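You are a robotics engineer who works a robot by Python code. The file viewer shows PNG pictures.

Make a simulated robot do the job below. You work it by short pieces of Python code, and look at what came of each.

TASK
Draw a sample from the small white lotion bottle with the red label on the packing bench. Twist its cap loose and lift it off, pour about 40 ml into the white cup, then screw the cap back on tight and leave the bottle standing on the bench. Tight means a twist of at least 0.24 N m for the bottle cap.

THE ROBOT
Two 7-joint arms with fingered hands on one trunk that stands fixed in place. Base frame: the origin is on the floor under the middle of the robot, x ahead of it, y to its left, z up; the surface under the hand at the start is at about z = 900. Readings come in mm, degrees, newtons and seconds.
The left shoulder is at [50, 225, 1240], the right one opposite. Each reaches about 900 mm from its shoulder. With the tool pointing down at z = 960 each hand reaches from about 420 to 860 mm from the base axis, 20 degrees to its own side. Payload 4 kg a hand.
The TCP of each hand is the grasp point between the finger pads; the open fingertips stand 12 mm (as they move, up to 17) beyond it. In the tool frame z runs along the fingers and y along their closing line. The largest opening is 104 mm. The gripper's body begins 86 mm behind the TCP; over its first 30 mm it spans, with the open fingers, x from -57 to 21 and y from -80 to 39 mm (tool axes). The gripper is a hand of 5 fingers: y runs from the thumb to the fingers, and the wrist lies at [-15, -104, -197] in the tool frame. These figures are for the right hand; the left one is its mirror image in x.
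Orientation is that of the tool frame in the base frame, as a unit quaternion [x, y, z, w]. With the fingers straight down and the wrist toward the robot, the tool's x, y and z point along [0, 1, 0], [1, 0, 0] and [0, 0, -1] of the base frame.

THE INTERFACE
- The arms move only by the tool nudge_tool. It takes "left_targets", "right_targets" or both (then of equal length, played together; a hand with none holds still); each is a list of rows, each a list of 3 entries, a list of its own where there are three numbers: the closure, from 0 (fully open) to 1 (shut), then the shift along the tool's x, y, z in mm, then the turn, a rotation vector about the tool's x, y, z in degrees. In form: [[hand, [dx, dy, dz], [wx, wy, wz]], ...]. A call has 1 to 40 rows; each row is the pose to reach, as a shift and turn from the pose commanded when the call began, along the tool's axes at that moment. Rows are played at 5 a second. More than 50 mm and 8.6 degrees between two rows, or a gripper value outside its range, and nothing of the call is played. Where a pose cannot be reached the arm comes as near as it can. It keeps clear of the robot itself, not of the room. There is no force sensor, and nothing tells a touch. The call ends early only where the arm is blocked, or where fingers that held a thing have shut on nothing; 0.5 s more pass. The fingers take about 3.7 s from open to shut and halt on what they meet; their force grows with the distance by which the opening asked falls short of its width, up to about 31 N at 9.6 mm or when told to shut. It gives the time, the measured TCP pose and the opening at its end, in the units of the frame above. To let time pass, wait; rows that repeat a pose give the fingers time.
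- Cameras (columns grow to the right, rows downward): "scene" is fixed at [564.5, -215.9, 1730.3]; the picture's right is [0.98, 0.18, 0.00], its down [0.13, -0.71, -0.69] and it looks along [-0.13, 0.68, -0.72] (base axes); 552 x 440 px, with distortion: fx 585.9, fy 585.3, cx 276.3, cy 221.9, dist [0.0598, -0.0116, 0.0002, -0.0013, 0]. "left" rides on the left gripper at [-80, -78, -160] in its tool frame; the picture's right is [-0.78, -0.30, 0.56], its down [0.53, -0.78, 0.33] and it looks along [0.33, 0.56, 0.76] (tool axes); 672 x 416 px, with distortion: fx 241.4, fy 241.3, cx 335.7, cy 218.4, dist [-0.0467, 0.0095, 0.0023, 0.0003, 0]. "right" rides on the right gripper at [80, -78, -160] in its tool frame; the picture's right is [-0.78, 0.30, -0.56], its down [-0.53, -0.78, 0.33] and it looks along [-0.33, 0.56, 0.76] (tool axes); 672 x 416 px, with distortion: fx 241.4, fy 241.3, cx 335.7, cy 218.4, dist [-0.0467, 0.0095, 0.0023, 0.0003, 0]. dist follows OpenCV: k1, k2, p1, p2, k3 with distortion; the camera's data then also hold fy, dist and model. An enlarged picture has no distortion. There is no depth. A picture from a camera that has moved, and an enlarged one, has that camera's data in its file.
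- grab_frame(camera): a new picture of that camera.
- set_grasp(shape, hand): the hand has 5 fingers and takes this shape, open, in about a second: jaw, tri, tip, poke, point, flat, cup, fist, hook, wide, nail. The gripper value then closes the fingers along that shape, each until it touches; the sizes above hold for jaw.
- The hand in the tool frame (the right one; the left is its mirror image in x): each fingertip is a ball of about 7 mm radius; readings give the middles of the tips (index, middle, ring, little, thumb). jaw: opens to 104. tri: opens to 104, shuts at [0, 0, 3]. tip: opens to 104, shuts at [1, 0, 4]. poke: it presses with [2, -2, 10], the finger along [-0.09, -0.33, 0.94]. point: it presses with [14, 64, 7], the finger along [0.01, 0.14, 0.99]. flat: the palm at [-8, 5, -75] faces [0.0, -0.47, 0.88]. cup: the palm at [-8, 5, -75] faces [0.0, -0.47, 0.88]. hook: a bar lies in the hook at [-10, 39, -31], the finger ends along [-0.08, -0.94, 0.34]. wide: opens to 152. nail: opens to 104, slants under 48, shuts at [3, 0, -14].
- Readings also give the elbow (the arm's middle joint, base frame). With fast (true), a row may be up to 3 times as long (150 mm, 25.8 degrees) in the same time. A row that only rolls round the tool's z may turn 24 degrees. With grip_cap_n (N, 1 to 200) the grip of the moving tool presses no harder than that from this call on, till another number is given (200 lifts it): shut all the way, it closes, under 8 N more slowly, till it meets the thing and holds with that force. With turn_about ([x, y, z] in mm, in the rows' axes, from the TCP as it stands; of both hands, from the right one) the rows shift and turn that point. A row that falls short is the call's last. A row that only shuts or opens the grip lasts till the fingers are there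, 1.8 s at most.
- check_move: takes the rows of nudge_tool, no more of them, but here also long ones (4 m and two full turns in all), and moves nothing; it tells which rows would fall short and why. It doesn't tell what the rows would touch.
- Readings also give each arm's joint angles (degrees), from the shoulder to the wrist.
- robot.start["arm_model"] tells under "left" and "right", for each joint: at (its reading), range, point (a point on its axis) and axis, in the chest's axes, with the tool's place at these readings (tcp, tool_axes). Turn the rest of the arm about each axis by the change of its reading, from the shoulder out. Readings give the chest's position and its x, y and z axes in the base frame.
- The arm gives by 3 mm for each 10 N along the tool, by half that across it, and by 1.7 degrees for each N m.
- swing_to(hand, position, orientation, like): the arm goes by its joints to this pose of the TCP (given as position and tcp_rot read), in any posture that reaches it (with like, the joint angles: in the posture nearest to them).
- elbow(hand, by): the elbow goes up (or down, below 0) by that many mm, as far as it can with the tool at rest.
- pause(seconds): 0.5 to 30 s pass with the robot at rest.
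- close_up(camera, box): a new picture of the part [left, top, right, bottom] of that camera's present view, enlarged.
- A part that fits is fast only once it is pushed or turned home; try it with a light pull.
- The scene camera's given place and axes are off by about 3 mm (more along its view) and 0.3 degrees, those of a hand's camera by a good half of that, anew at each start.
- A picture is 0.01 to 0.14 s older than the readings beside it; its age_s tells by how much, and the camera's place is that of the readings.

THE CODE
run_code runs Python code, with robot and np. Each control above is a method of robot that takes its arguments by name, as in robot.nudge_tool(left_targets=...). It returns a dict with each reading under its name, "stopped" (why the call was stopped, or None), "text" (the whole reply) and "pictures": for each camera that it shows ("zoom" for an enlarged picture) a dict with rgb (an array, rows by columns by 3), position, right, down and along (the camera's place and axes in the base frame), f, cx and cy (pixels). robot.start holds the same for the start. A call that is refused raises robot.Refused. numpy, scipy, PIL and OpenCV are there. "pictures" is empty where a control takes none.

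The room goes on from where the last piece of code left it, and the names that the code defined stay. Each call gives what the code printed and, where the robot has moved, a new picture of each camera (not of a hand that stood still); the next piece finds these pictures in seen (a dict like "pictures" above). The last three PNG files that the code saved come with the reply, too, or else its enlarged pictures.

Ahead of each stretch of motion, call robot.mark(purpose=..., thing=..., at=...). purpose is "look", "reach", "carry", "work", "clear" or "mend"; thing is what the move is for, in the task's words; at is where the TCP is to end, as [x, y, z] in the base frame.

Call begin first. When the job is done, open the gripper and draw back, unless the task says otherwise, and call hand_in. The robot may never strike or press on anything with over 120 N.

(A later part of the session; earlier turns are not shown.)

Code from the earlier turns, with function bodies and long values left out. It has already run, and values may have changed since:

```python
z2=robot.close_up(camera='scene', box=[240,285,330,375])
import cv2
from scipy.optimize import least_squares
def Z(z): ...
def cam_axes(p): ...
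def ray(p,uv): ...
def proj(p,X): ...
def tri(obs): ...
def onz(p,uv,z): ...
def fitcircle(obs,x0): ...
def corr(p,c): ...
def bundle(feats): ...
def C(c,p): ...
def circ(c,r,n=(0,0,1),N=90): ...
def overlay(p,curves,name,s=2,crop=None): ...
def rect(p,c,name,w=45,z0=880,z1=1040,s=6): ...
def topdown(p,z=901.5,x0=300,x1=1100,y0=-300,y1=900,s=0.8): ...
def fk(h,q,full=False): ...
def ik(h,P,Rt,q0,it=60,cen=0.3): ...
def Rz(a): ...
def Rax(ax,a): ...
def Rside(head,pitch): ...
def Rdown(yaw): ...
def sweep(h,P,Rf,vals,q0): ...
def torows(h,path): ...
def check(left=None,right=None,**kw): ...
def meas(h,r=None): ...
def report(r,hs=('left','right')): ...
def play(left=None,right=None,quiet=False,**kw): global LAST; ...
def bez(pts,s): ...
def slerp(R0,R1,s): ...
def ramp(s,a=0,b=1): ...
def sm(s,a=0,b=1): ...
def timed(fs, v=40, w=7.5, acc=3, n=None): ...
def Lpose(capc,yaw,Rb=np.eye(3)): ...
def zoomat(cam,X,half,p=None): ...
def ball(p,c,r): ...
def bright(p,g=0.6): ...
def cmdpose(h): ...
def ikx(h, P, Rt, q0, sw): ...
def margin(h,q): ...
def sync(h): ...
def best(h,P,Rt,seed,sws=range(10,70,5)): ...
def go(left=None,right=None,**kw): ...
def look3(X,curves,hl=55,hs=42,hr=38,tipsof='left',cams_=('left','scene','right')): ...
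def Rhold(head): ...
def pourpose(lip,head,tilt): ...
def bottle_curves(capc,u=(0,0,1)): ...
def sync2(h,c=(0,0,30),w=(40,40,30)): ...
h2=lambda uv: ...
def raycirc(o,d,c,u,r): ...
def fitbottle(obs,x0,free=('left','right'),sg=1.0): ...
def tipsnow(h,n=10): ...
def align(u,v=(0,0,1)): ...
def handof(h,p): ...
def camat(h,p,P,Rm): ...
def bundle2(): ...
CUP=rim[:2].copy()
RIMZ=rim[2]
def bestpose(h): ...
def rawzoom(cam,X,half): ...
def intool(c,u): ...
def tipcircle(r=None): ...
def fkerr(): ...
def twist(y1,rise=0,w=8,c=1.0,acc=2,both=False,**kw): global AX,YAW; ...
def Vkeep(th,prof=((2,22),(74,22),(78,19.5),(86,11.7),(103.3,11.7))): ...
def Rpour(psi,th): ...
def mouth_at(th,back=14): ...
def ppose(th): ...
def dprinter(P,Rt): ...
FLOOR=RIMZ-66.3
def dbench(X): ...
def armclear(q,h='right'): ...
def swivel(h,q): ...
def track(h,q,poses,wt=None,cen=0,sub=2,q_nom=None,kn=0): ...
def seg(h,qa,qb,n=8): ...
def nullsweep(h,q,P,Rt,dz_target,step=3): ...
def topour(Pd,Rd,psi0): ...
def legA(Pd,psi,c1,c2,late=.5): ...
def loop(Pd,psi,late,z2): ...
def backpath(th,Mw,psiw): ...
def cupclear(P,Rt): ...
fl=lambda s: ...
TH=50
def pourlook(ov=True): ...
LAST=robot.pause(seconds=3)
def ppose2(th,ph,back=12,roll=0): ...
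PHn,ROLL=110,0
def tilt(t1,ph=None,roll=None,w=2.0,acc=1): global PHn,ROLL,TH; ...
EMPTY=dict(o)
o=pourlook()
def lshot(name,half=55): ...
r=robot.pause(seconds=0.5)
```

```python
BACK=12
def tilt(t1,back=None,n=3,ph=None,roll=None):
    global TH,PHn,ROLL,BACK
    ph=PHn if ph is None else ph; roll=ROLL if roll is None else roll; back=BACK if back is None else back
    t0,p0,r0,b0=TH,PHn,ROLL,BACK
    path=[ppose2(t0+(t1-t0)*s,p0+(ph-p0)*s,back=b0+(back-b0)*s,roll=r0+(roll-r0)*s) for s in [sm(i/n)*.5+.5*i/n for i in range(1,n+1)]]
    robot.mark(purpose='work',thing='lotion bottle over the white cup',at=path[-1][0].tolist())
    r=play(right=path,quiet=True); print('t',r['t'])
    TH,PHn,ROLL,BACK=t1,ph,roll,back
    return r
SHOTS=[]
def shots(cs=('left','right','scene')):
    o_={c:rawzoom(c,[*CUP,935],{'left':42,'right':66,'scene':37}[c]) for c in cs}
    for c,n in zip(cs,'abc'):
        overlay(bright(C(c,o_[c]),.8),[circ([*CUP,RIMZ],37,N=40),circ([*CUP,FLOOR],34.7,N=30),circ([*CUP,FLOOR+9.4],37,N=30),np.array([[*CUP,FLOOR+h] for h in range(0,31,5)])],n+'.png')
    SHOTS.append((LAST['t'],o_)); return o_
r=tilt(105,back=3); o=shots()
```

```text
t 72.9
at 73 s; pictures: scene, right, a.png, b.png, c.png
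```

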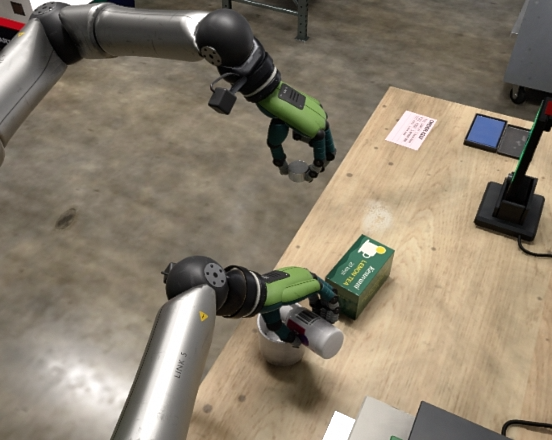

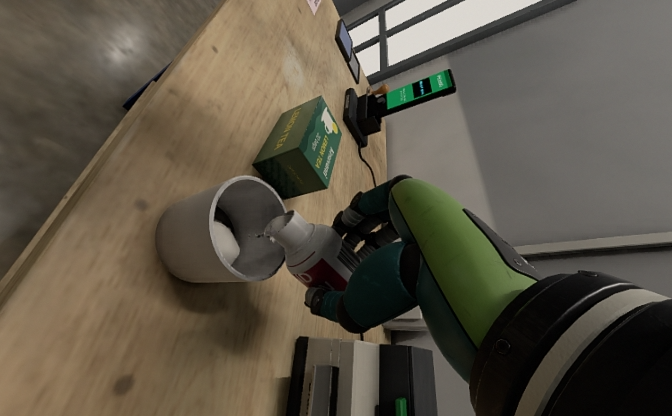

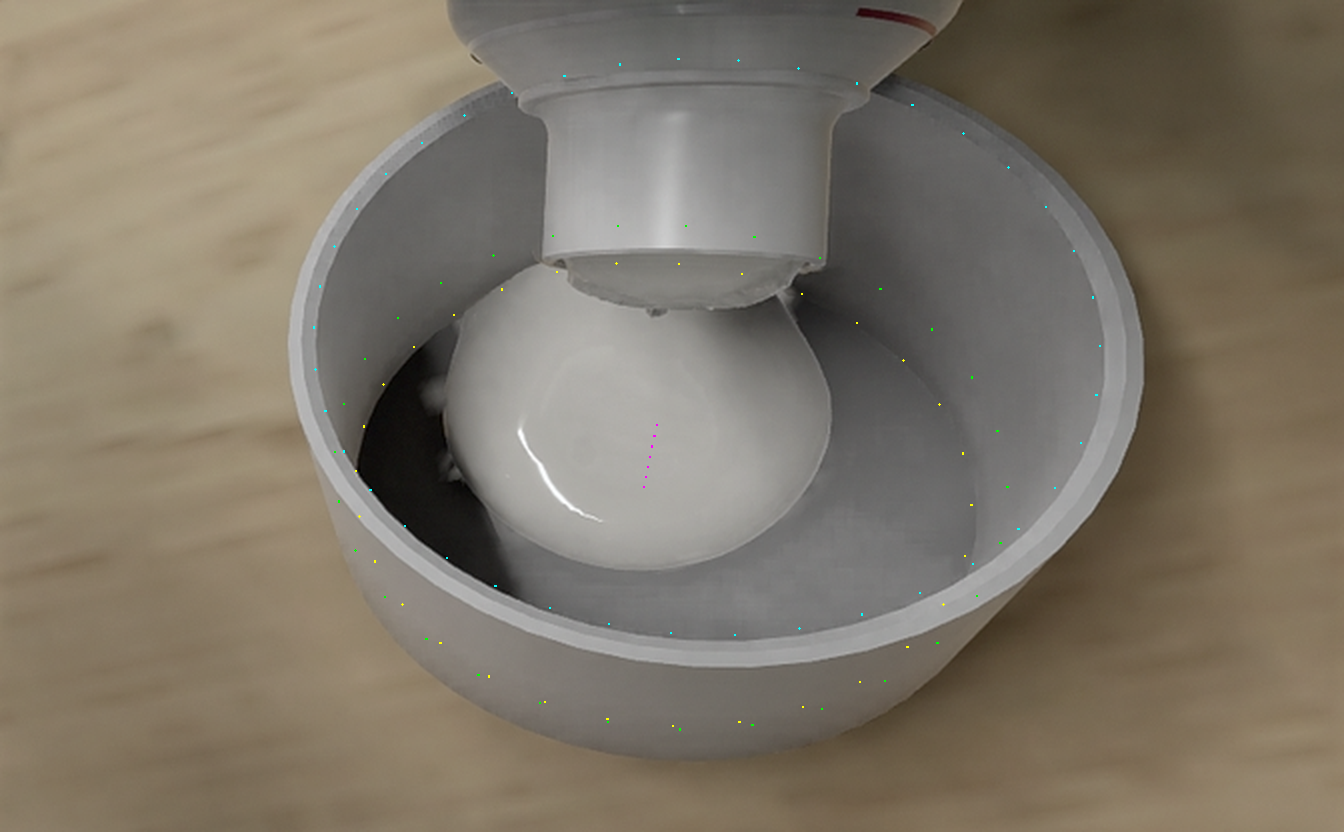

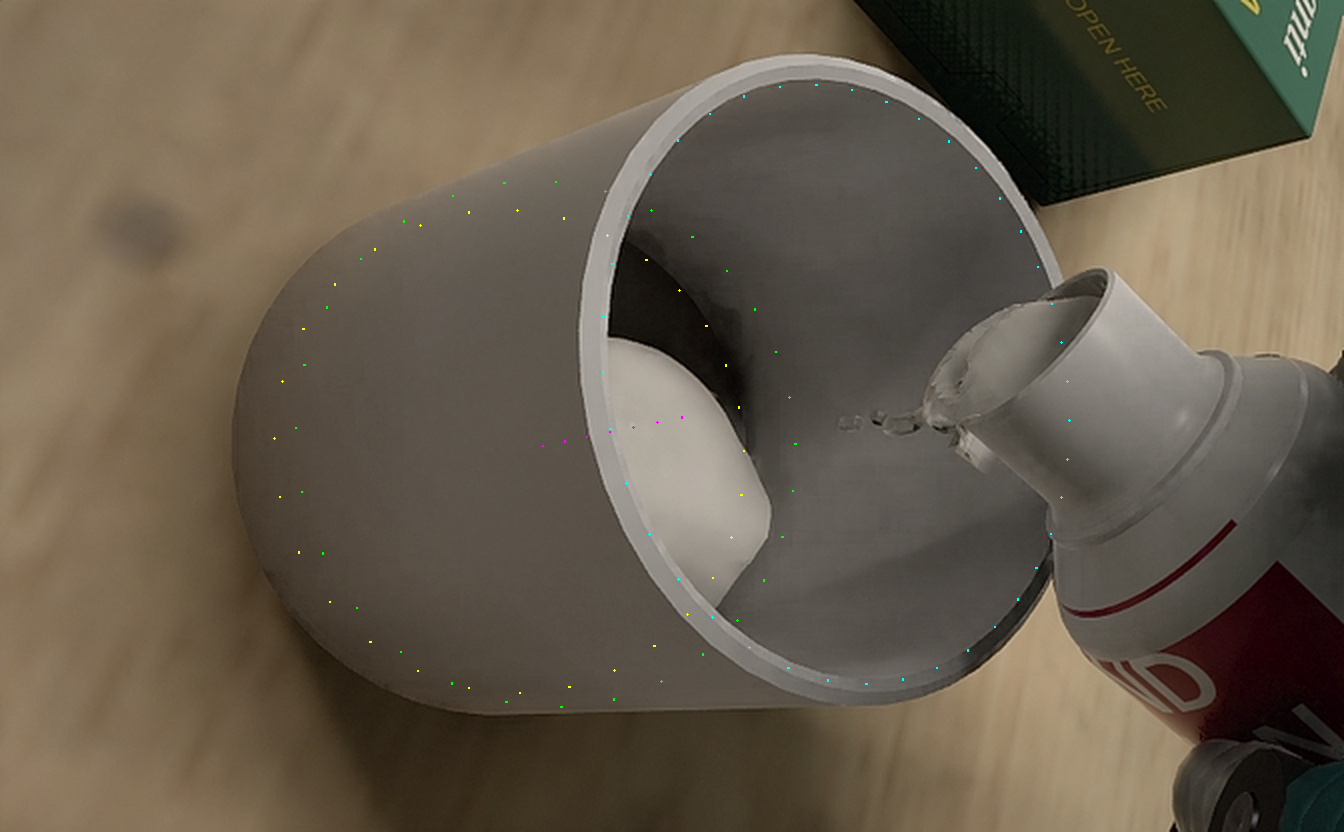

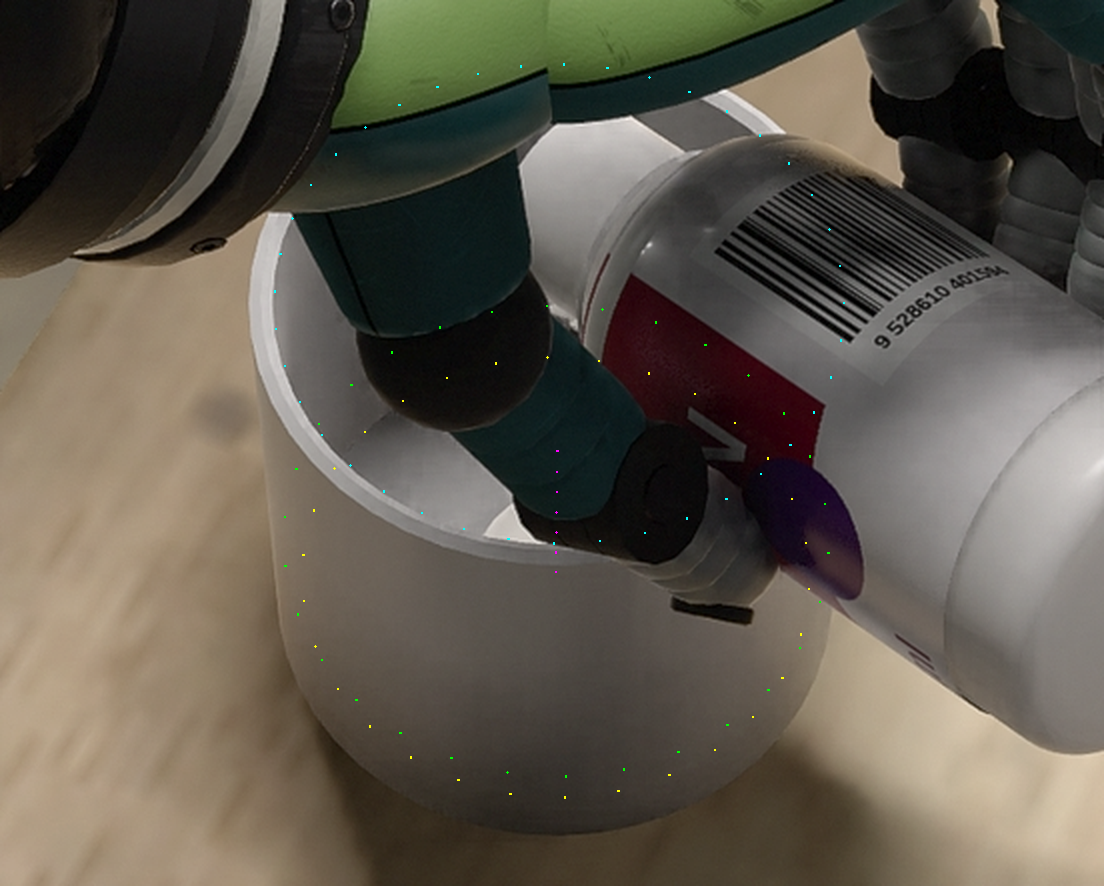

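```python
r=tilt(108,back=3,n=4); o=shots(('left','right'))
```

```text
t 74.0
at 74 s; pictures: scene, right, a.png, b.png
```

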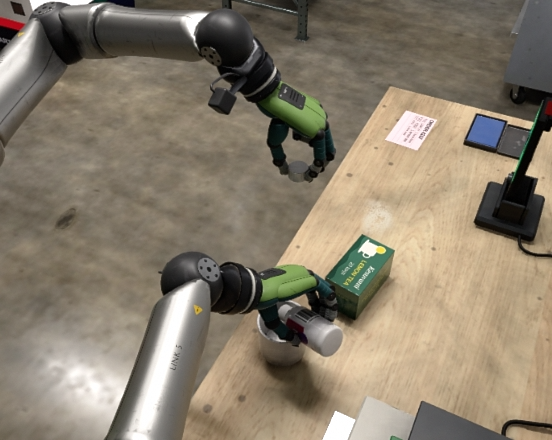

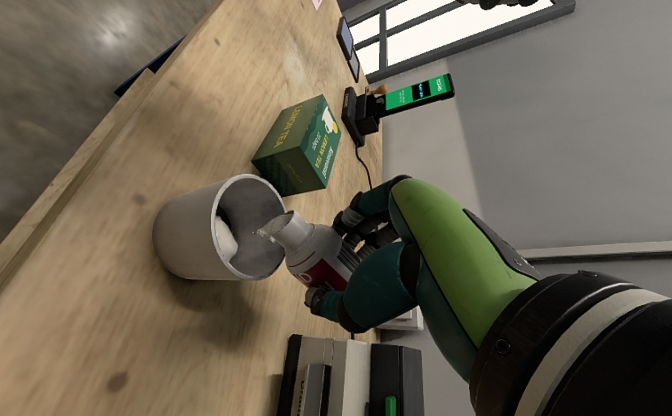

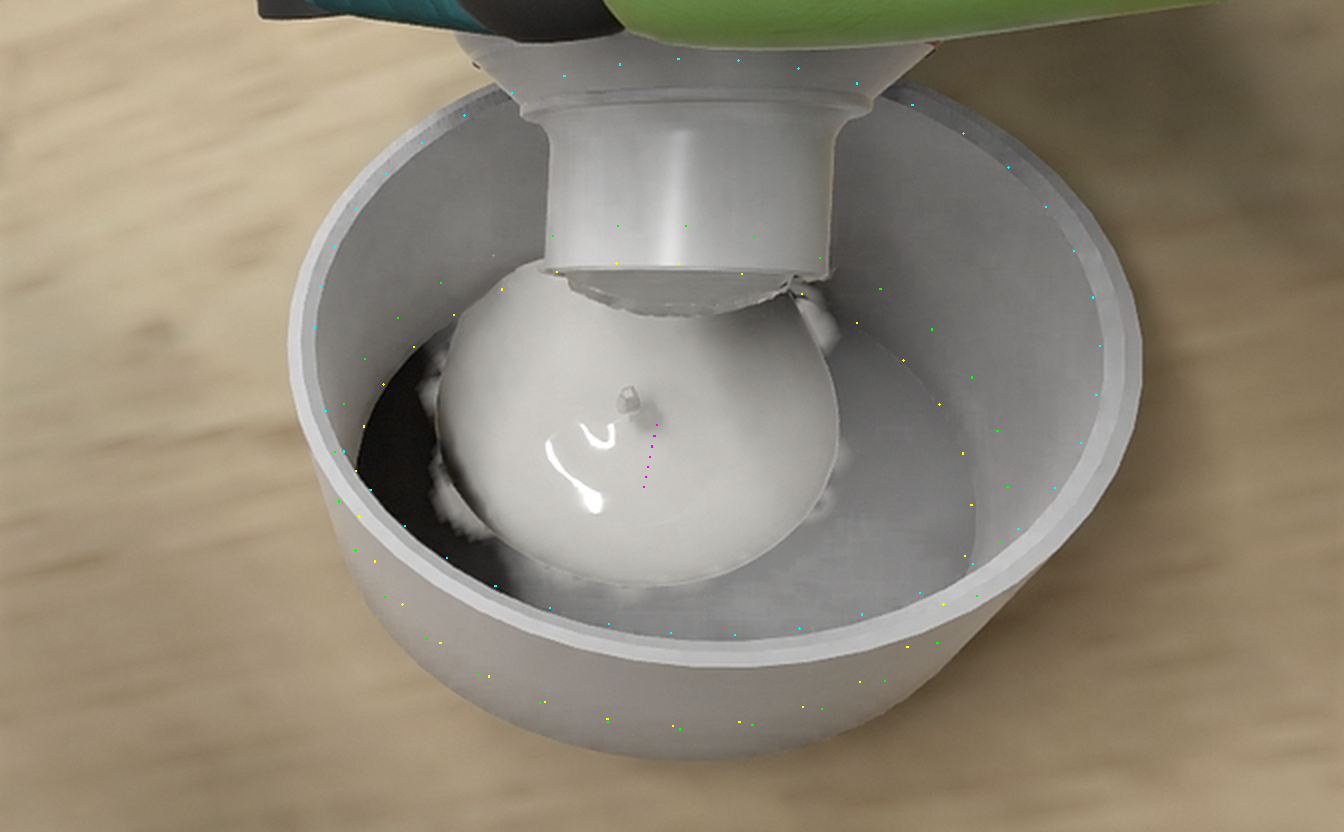

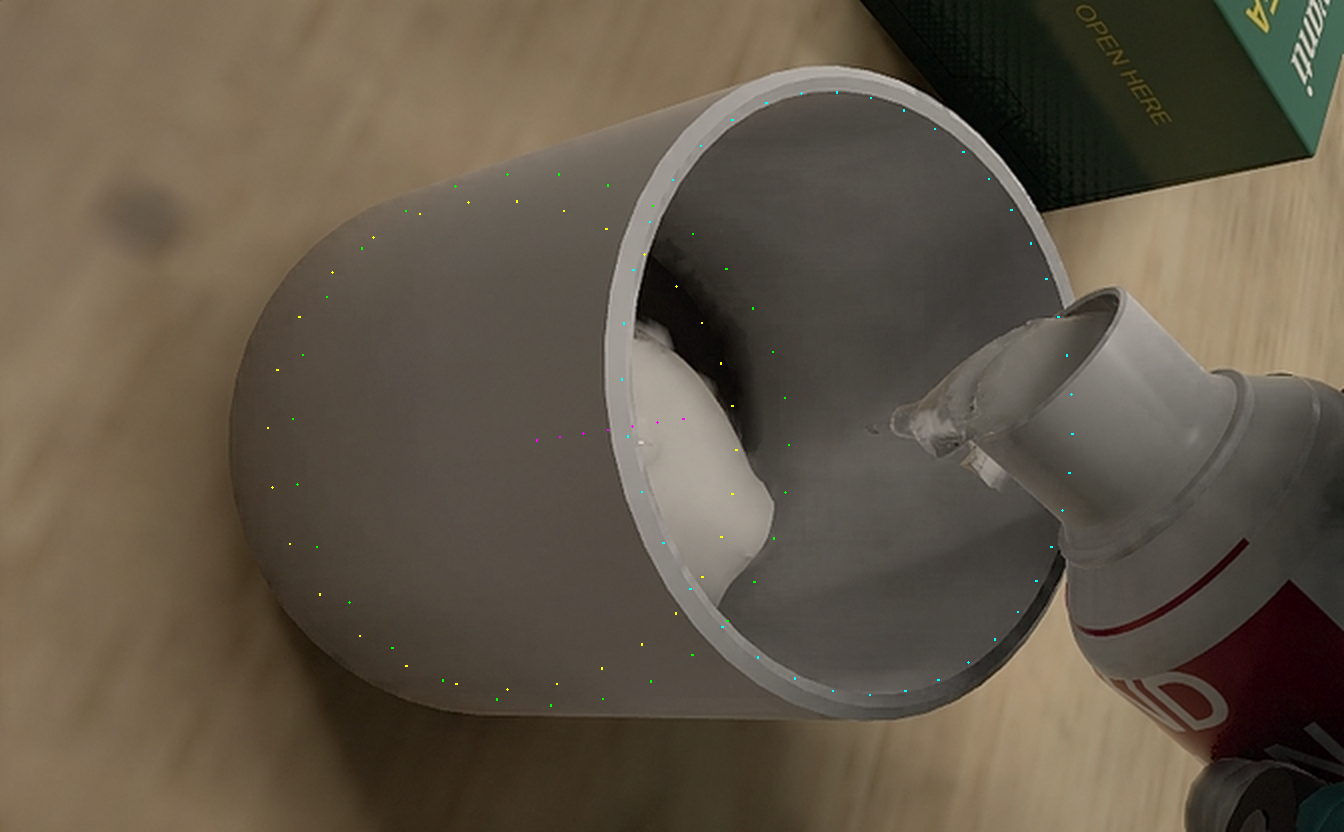

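```python
def onwall(p,uv,r_=37):
    o_,d=ray(p,h2(uv)); a=d[:2]@d[:2]; b=2*(o_[:2]-CUP)@d[:2]; c=((o_[:2]-CUP)**2).sum()-r_**2
    t=(-b+np.sqrt(max(b*b-4*a*c,0)))/2/a; X=o_+t*d; return round(float(np.degrees(np.arctan2(*(X[:2]-CUP)[::-1])))),round(float(X[2]-FLOOR),1)
pl,pr=C('left',o['left']),C('right',o['right'])
X,e=tri([(pl,h2((632,412))),(pr,h2((643,443)))]); print(X-[*CUP,FLOOR],e)
print([onwall(pr,uv) for uv in ((774,510),(755,555),(720,600))])
print([(onz(pl,h2(uv),FLOOR+2)[:2]-CUP).round(1) for uv in ((438,420),(838,430),(640,585))])
LAST=robot.pause(seconds=3); print(LAST['t']); o=shots(('left','right'))
```

```text
[ 5.91 -1.51 15.43] [0.67 0.67]
[(-10, 7.5), (-22, 6.5), (-35, 4.0)]
[array([21.1, 15.1]), array([ -4.9, -22.4]), array([-12. ,   9.2])]
79.1
at 79 s; pictures: scene, a.png, b.png
```

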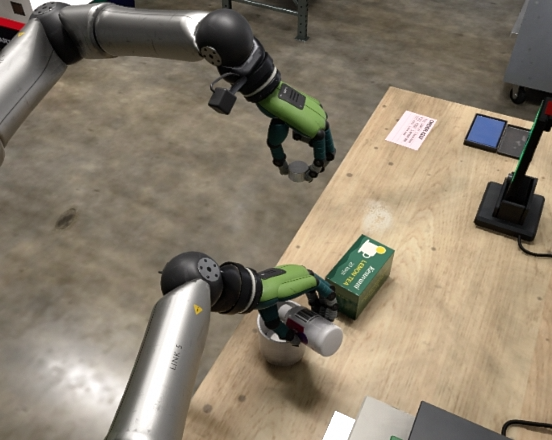

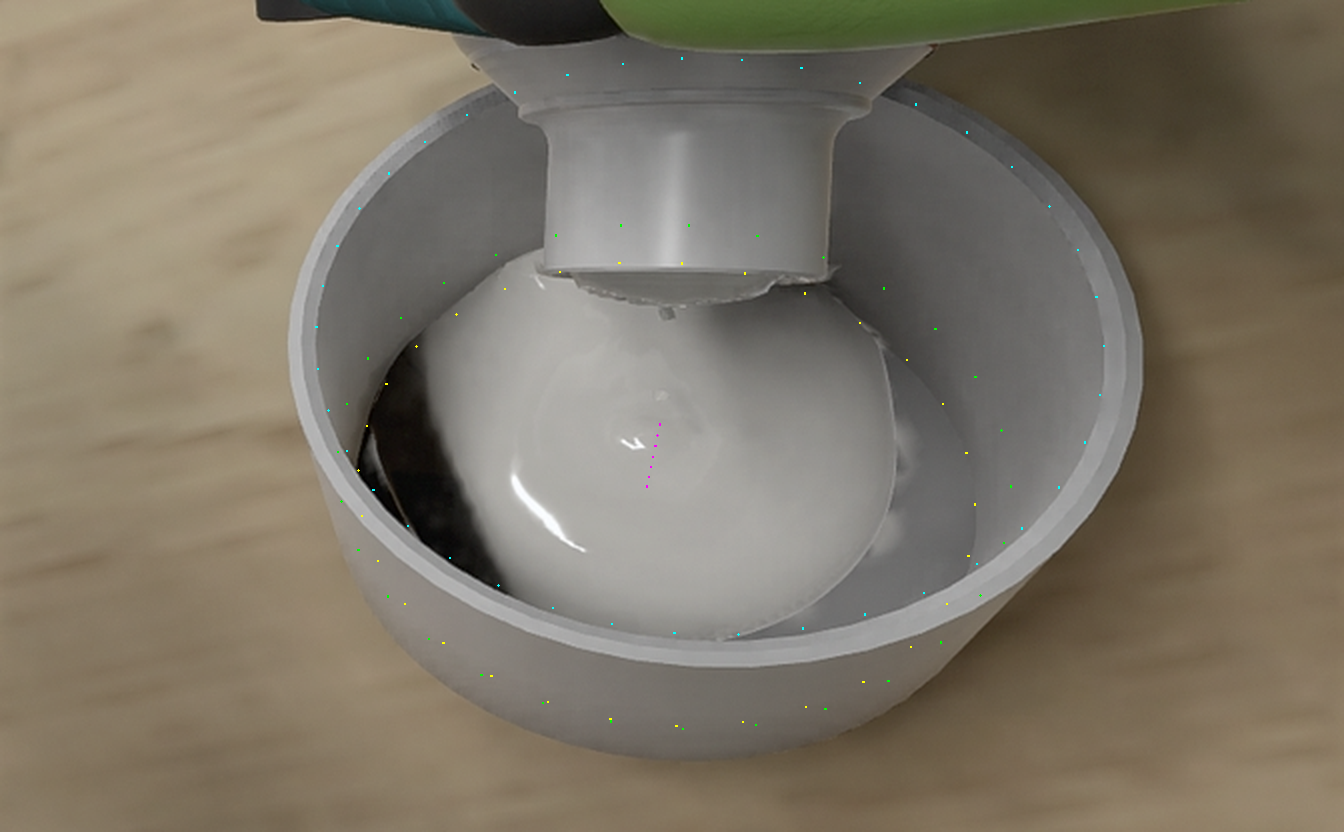

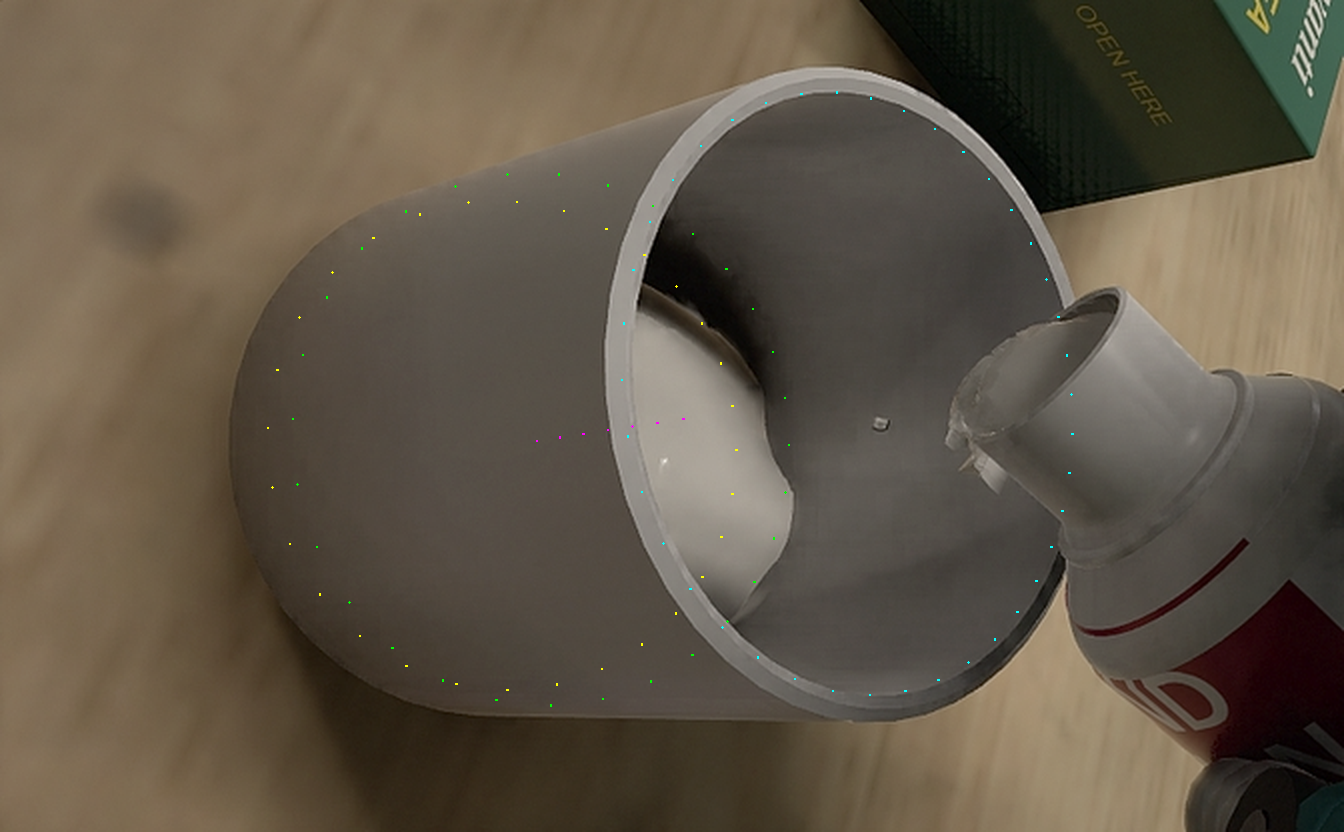

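```python
def rimfix(raw,cam,uvs):
    # shift the camera so the outer rim fits exactly
    p=C(cam,raw)
    f=lambda x:[raycirc(*ray(corr(p,np.r_[x,0,0,0]),h2(uv)),np.array([*CUP,RIMZ]),np.array([0,0,1.]),37) for uv in uvs]+[x[2]*.1]
    s=least_squares(f,[0,0,0.]); print(cam,'shift',s.x,s.fun.round(2)); return corr(p,np.r_[s.x,0,0,0])
pl=rimfix(o['left'],'left',[(316,345),(1104,365),(715,640),(420,145),(960,125)]); pr=rimfix(o['right'],'right',[(631,380),(835,91),(868,695),(1030,240),(690,580)])
X,e=tri([(pl,h2((661,398))),(pr,h2((663,463)))]); print('top',X-[*CUP,FLOOR],e)
print('R wall',[onwall(pr,uv) for uv in ((645,285),(700,318),(735,350),(762,390),(770,450),(793,500),(783,560),(735,620))])
print('L wall',[onwall(pl,uv) for uv in ((545,245),(500,267),(460,303),(425,333),(835,295),(870,335))])
print('floor',[(onz(pl,h2(uv),FLOOR+1)[:2]-CUP).round(1) for uv in ((375,440),(405,520),(885,350),(896,450),(860,565),(800,615),(735,637))])
# light from the rim's shadow on the empty floor
pe=C('left',EMPTY['left']); sh=np.array([onz(pe,h2(uv),FLOOR)[:2]-CUP for uv in ((476,400),(484,460),(505,520),(533,588))]); print(sh)
ps_=C('scene',Z(z2)); sh2=np.array([onz(ps_,uv,FLOOR)[:2]-CUP for uv in ((205,222),(260,229),(300,245),(335,260))]); print(sh2)
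print('rays',ray(pl,h2((440,430))),ray(pr,h2((690,335))))
```

```text
left shift [ 1.12 -0.17  1.44] [-0.14 -0.24  0.22  0.07  0.2   0.14]
right shift [-0.35 -0.   -0.49] [-0.28  0.22  0.1  -0.25  0.04 -0.05]
top [ 5.52 -4.55 19.27] [0.34 0.34]
R wall [(54, -9.9), (42, -3.4), (32, 0.8), (21, 4.0), (5, 4.3), (-8, 10.6), (-24, 12.6), (-42, 10.2)]
L wall [(-16, 6.9), (-7, 3.9), (2, -3.5), (11, -6.5), (-70, -1.8), (-79, -8.8)]
floor [array([23.2, 23.5]), array([10.8, 27.3]), array([  2.5, -33.4]), array([ -9.8, -25.7]), array([-21. , -12.8]), array([-23.6,  -3.3]), array([-22.7,   4.5])]
[[31.87  8.72]
 [20.7  14.72]
 [ 8.7  18.81]
 [-4.77 22.72]]
[[-24.26  22.27]
 [ -5.65  22.9 ]
 [  8.54  19.16]
 [ 20.91  15.53]]
rays (array([ 397.74,  369.69, 1295.94]), array([ 0.25, -0.16, -0.96])) (array([ 346.21,  249.77, 1100.83]), array([ 0.61,  0.23, -0.76]))
at 79 s; pictures: none, as the robot has not moved
```

```python
def stack(cam,X,half,n=1):
    ps=[rawzoom(cam,X,half) for i in range(n)]; q=dict(ps[0]); q['rgb']=np.mean([p['rgb'] for p in ps],0); return q
def stretch(p,lo,hi):
    q=dict(p); q['rgb']=np.clip((np.array(p['rgb'],float)-lo)/(hi-lo)*255,0,255).astype(np.uint8); return q
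def hp(p,s1=1.0,s2=12,g=10):
    a=np.array(p['rgb'],float).mean(2); b=128+g*(cv2.GaussianBlur(a,(0,0),s1)-cv2.GaussianBlur(a,(0,0),s2))
    q=dict(p); q['rgb']=np.repeat(np.clip(b,0,255)[...,None],3,2).astype(np.uint8); return q
kl=stack('left',[*CUP,925],35,3); kr=stack('right',[CUP[0]+15,CUP[1]-3,925],38,3)
overlay(hp(C('left',kl)),[],'a.png'); overlay(hp(C('right',kr)),[],'b.png'); overlay(bright(C('right',kr),.8),[circ([*CUP,RIMZ],37,N=40),circ([*CUP,FLOOR],34.7,N=30)],'c.png')
```

```text
at 81 s; pictures: a.png, b.png, c.png
```

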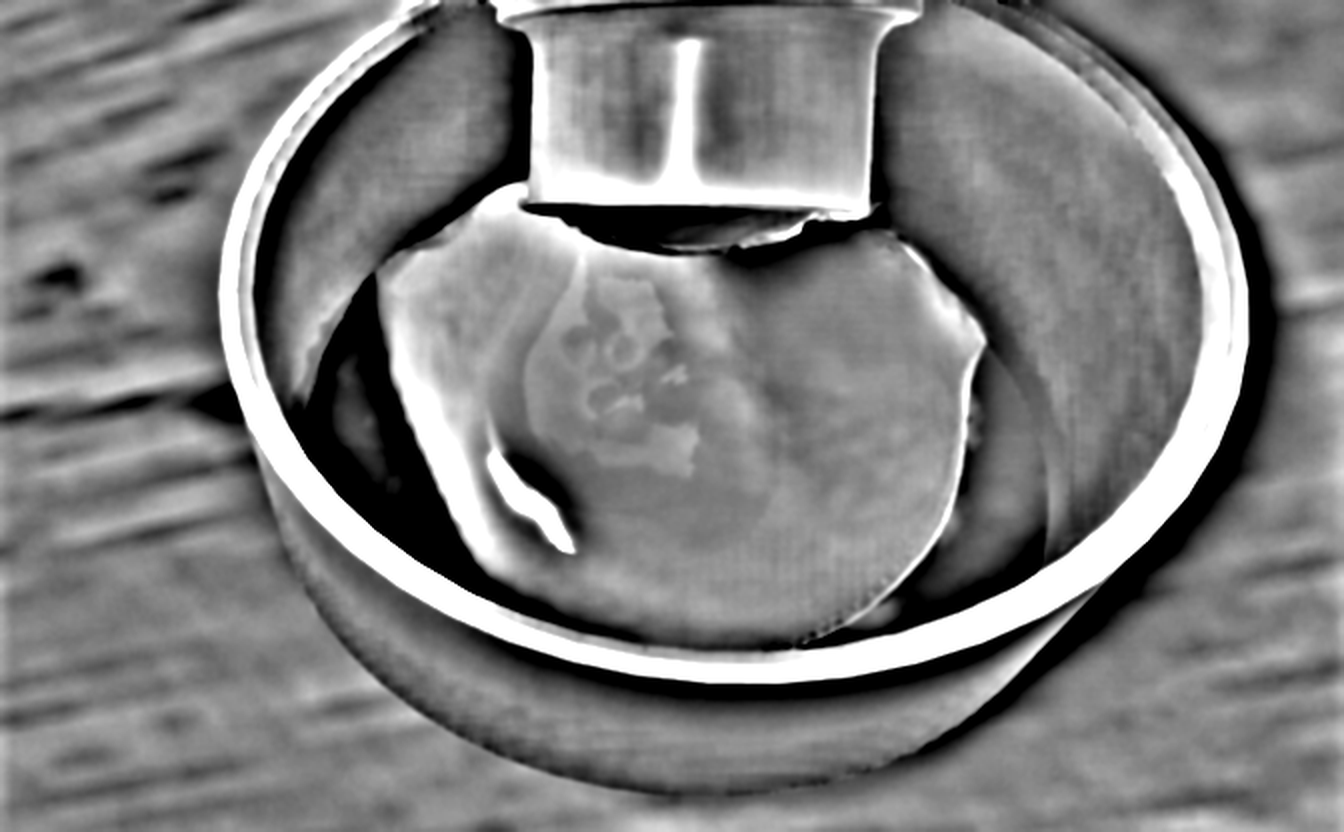

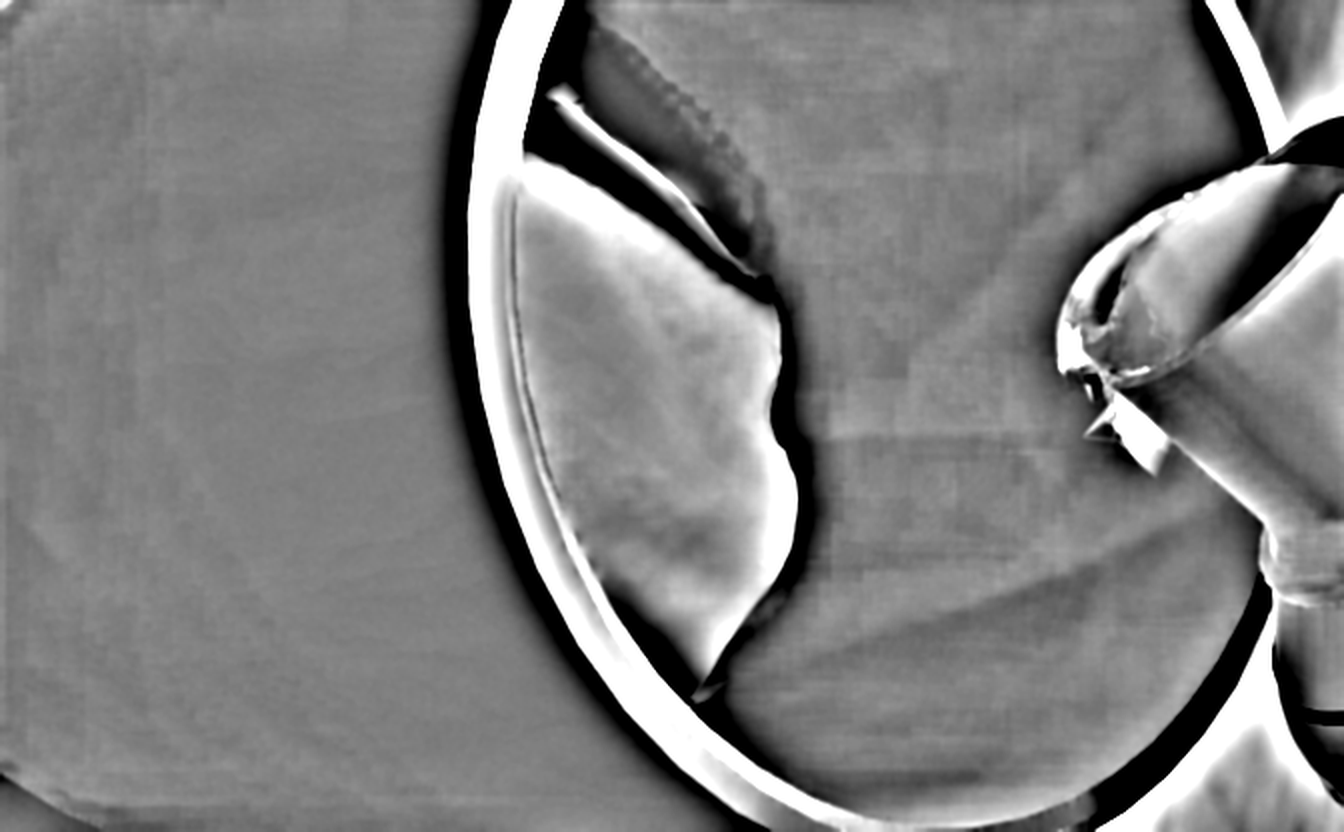

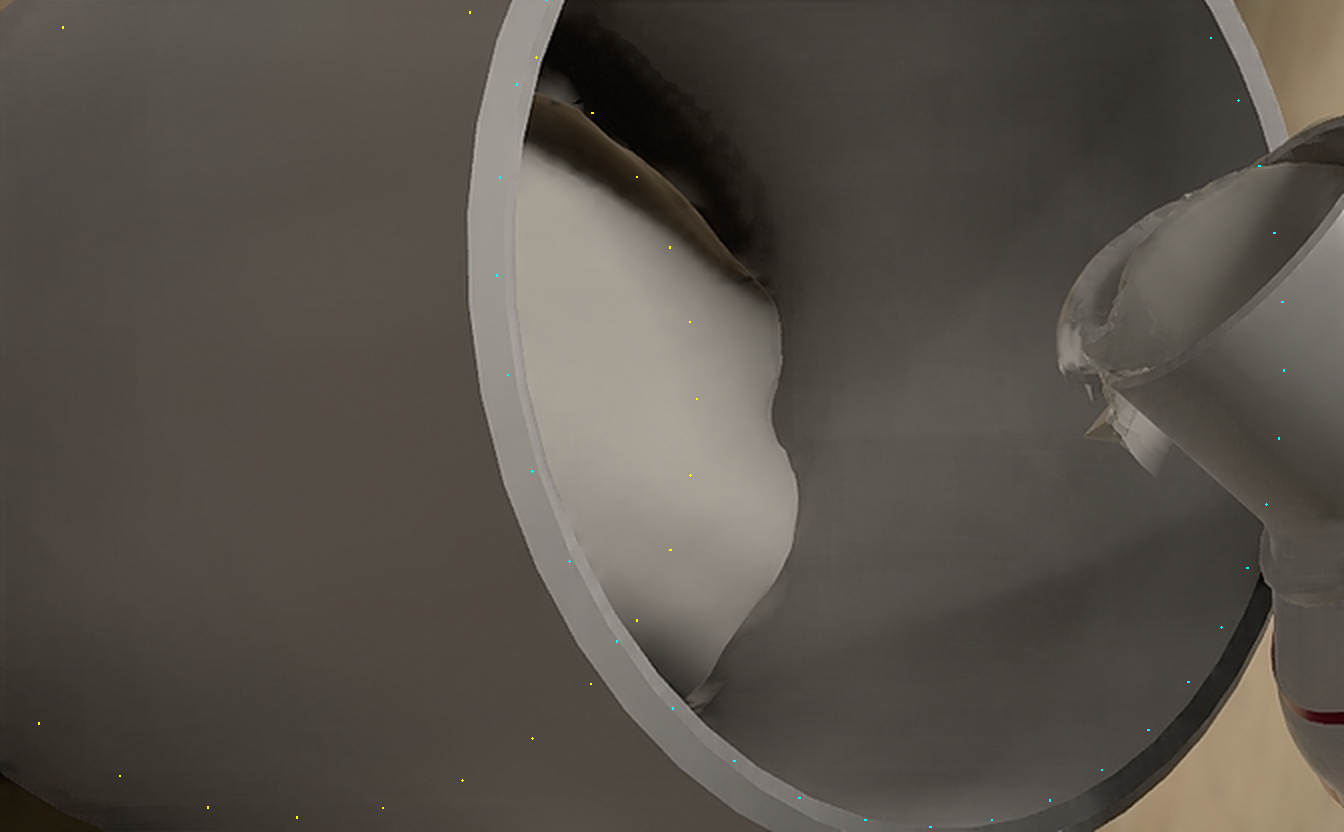

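```python
from scipy.ndimage import map_coordinates, gaussian_filter
def gray(p,s=.7): return gaussian_filter(np.array(p['rgb'],float).mean(2),s)
def samp(p,g,X):
    uv=proj(p,X.reshape(-1,3)); return map_coordinates(g,[uv[:,1],uv[:,0]],order=1,mode='constant',cval=np.nan).reshape(X.shape[:-1])
def autorim(raw,cam,skip=()):
    p=C(cam,raw); g=gray(p); uvs=[]
    for a in range(0,360,10):
        rr=np.arange(35.2,38.6,.05); X=np.array([*CUP,RIMZ])+rr[:,None]*Rz(a)[:,0]; v=samp(p,g,X)
        if np.isnan(v).any(): continue
        dv=np.gradient(v); i=dv.argmax()
        if dv[i]>1.0 and 3<i<len(rr)-4: uvs.append(proj(p,X[i])[0])
    f=lambda x:[raycirc(*ray(corr(p,np.r_[x,0,0,0]),uv),np.array([*CUP,RIMZ]),np.array([0,0,1.]),37) for uv in uvs]+[x[2]*.1]
    s=least_squares(f,[0,0,0.],loss='cauchy',f_scale=.15); print(cam,len(uvs),'shift',s.x,'med',np.median(np.abs(s.fun)).round(2)); return corr(p,np.r_[s.x,0,0,0])
pl=autorim(kl,'left'); pr=autorim(kr,'right'); gl,gr=gray(pl),gray(pr)
def edge_y(p,g,x,h,lo,hi):
    ys=np.arange(0,34,.05); X=np.c_[np.full_like(ys,CUP[0]+x),CUP[1]+ys,np.full_like(ys,FLOOR+h)]; v=samp(p,g,X)
    t=((lo**2.2+hi**2.2)/2)**(1/2.2); i=np.argmax(v<t); return ys[i]
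print(gl[200,170],gl[190,220],gr[75,290],gr[130,300])
for x in (10,14,18,22,26,30,33):
    hs=np.arange(2,22,.25); d=[edge_y(pl,gl,x,h,gl[200,170],gl[190,220])-edge_y(pr,gr,x,h,gr[75,290],gr[130,300]) for h in hs]
    i=np.argmin(np.abs(d)); print(x,round(edge_y(pl,gl,x,hs[i],gl[200,170],gl[190,220]),1),'h',hs[i],round(d[i],2))
for a,b in (((378,272),(772,300)),((443,233),(772,415)),((500,186),(797,490))):
    X,e=tri([(pl,h2(a)),(pr,h2(b))]); print(X-[*CUP,FLOOR],np.hypot(*(X[:2]-CUP)).round(1),e)
print('floor',[(onz(pl,h2(uv),FLOOR+1)[:2]-CUP).round(1) for uv in ((905,240),(985,340),(968,420),(945,530),(885,600),(810,642))])
```

```text
left 25 shift [ 0.09 -0.66  0.02] med 0.03
right 8 shift [-0.75  0.1  -0.25] med 0.05
7.701283760152849 136.7478033540474 12.757530695083892 142.38586107467935
10 19.0 h 8.0 -0.05
14 18.0 h 8.25 0.1
18 16.3 h 7.75 0.0
22 14.1 h 7.5 0.0
26 11.7 h 7.25 -0.1
30 9.2 h 7.0 0.05
33 0.0 h 15.25 0.0
[32.41 10.72 10.84] 34.1 [0.82 0.82]
[34.13  1.21  9.08] 34.2 [0.18 0.18]
[34.84 -6.09 12.37] 35.4 [0.02 0.02]
floor [array([ 10.6, -35.9]), array([ -3.2, -34.3]), array([-10.1, -27.4]), array([-19.6, -18. ]), array([-23.6,  -8.7]), array([-24.3,  -0.1])]
at 81 s; pictures: none, as the robot has not moved
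```

```python
r=tilt(110.8,back=-5,n=5); LAST=robot.pause(seconds=3); print(LAST['t']); o=shots(('left','right'))
```

```text
t 82.6
85.6
at 86 s; pictures: scene, right, a.png, b.png
```

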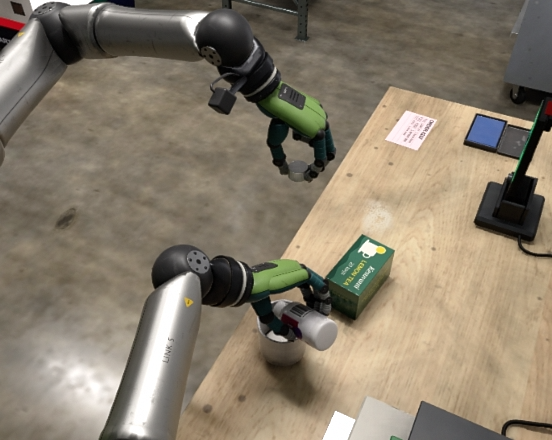

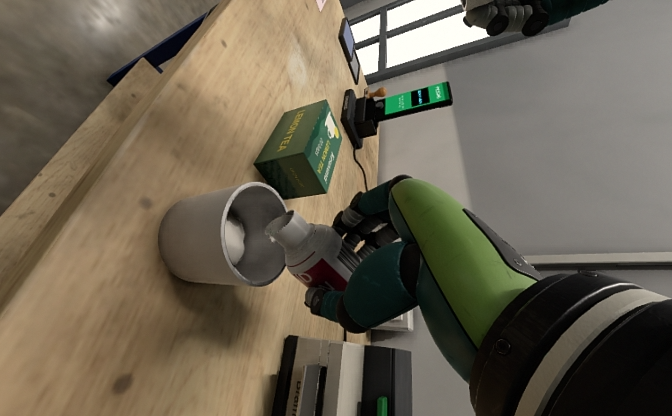

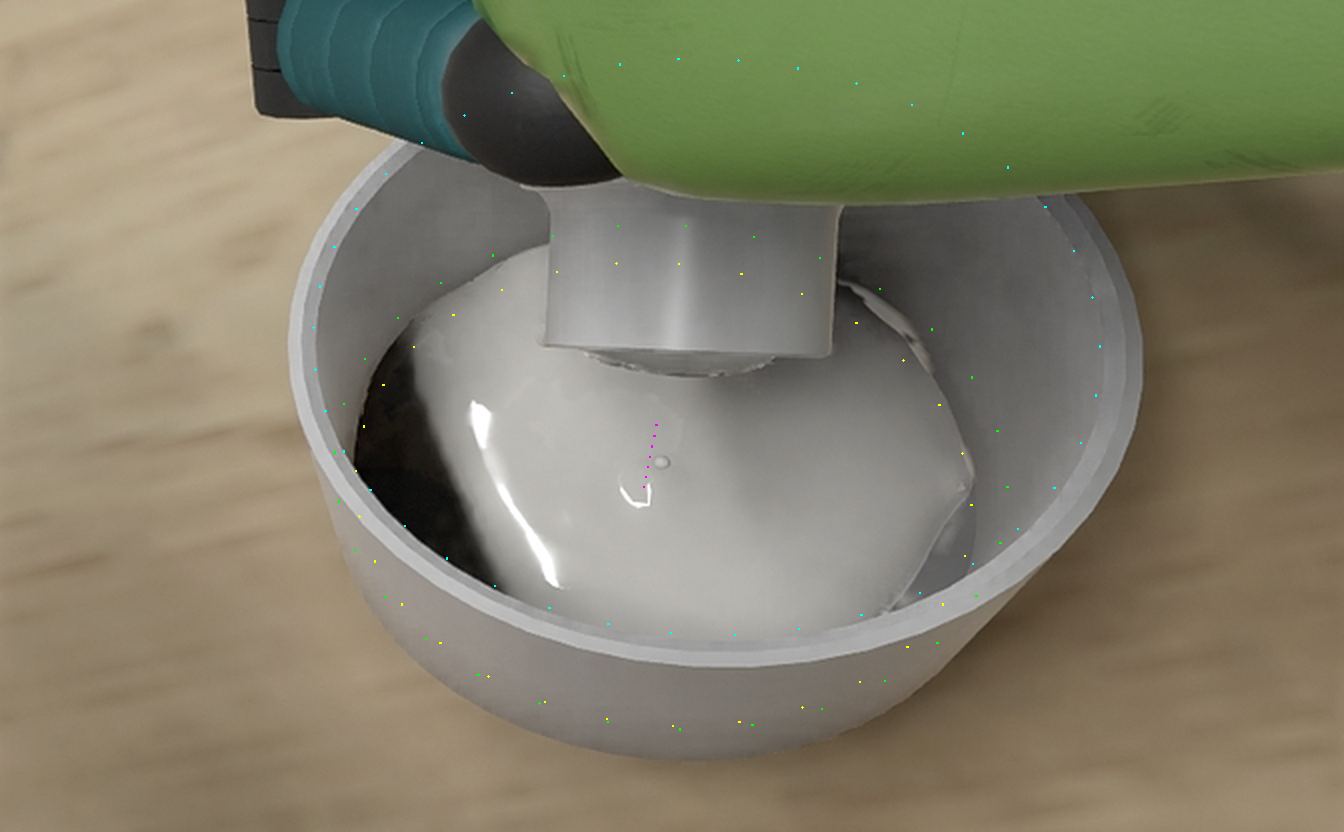

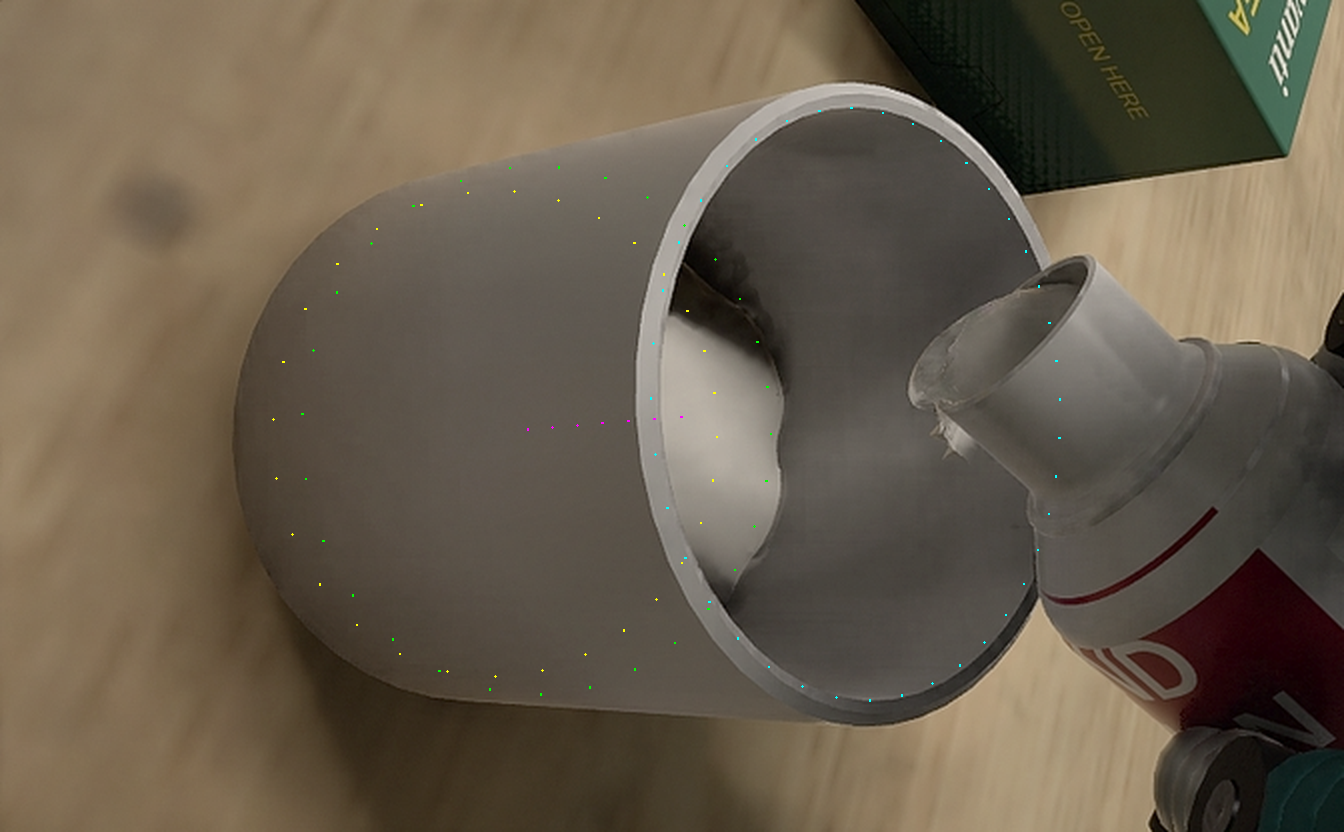

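```python
kl=stack('left',[*CUP,925],38,2); kr=stack('right',[CUP[0],CUP[1],955],60,2)
pl=autorim(kl,'left'); pr=autorim(kr,'right'); gl,gr=gray(pl),gray(pr)
def shadow_h(pa,pb,xs,ylo=0):
    ga,gb=gray(pa),gray(pb); out=[]
    for x in xs:
        def ey(p,g,h):
            ys=np.arange(ylo,np.sqrt(34**2-x*x),.05); X=np.c_[np.full_like(ys,CUP[0]+x),CUP[1]+ys,np.full_like(ys,FLOOR+h)]; v=samp(p,g,X)**2.2
            j=v.argmin(); 
            if j<20 or v[j]>.2*v[:j].max(): return np.nan
            hi=np.percentile(v[max(0,j-260):j],90); t=(hi+v[j])/2; i=j-np.argmax(v[j::-1]>t); return ys[i]
        hs=np.arange(2,20,.25); d=np.array([ey(pa,ga,h)-ey(pb,gb,h) for h in hs])
        if np.isnan(d).all(): continue
        i=np.nanargmin(np.abs(d)); out.append((x,round(float(ey(pa,ga,hs[i])),1),float(hs[i]),round(float(d[i]),2)))
    return out
print(shadow_h(pl,pr,(16,19,22,25,28,30)))
cv=[circ([*CUP,FLOOR+h],35.5,N=36) for h in (0,5,10,15)]
overlay(bright(pl,.7),cv,'a.png'); overlay(bright(pr,.7),cv,'b.png'); overlay(hp(pl),[],'c.png')
```

```text
left 19 shift [-0.02 -0.59  0.41] med 0.03
right 19 shift [-1.01  0.14  0.15] med 0.04
[(16, 16.9, 13.0, -0.05), (19, 17.2, 10.75, 0.0), (22, 16.6, 9.0, -0.05), (25, 14.2, 12.0, 0.05), (28, 11.8, 13.5, 0.05), (30, 10.9, 14.75, -0.1)]
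at 87 s; pictures: a.png, b.png, c.png
```

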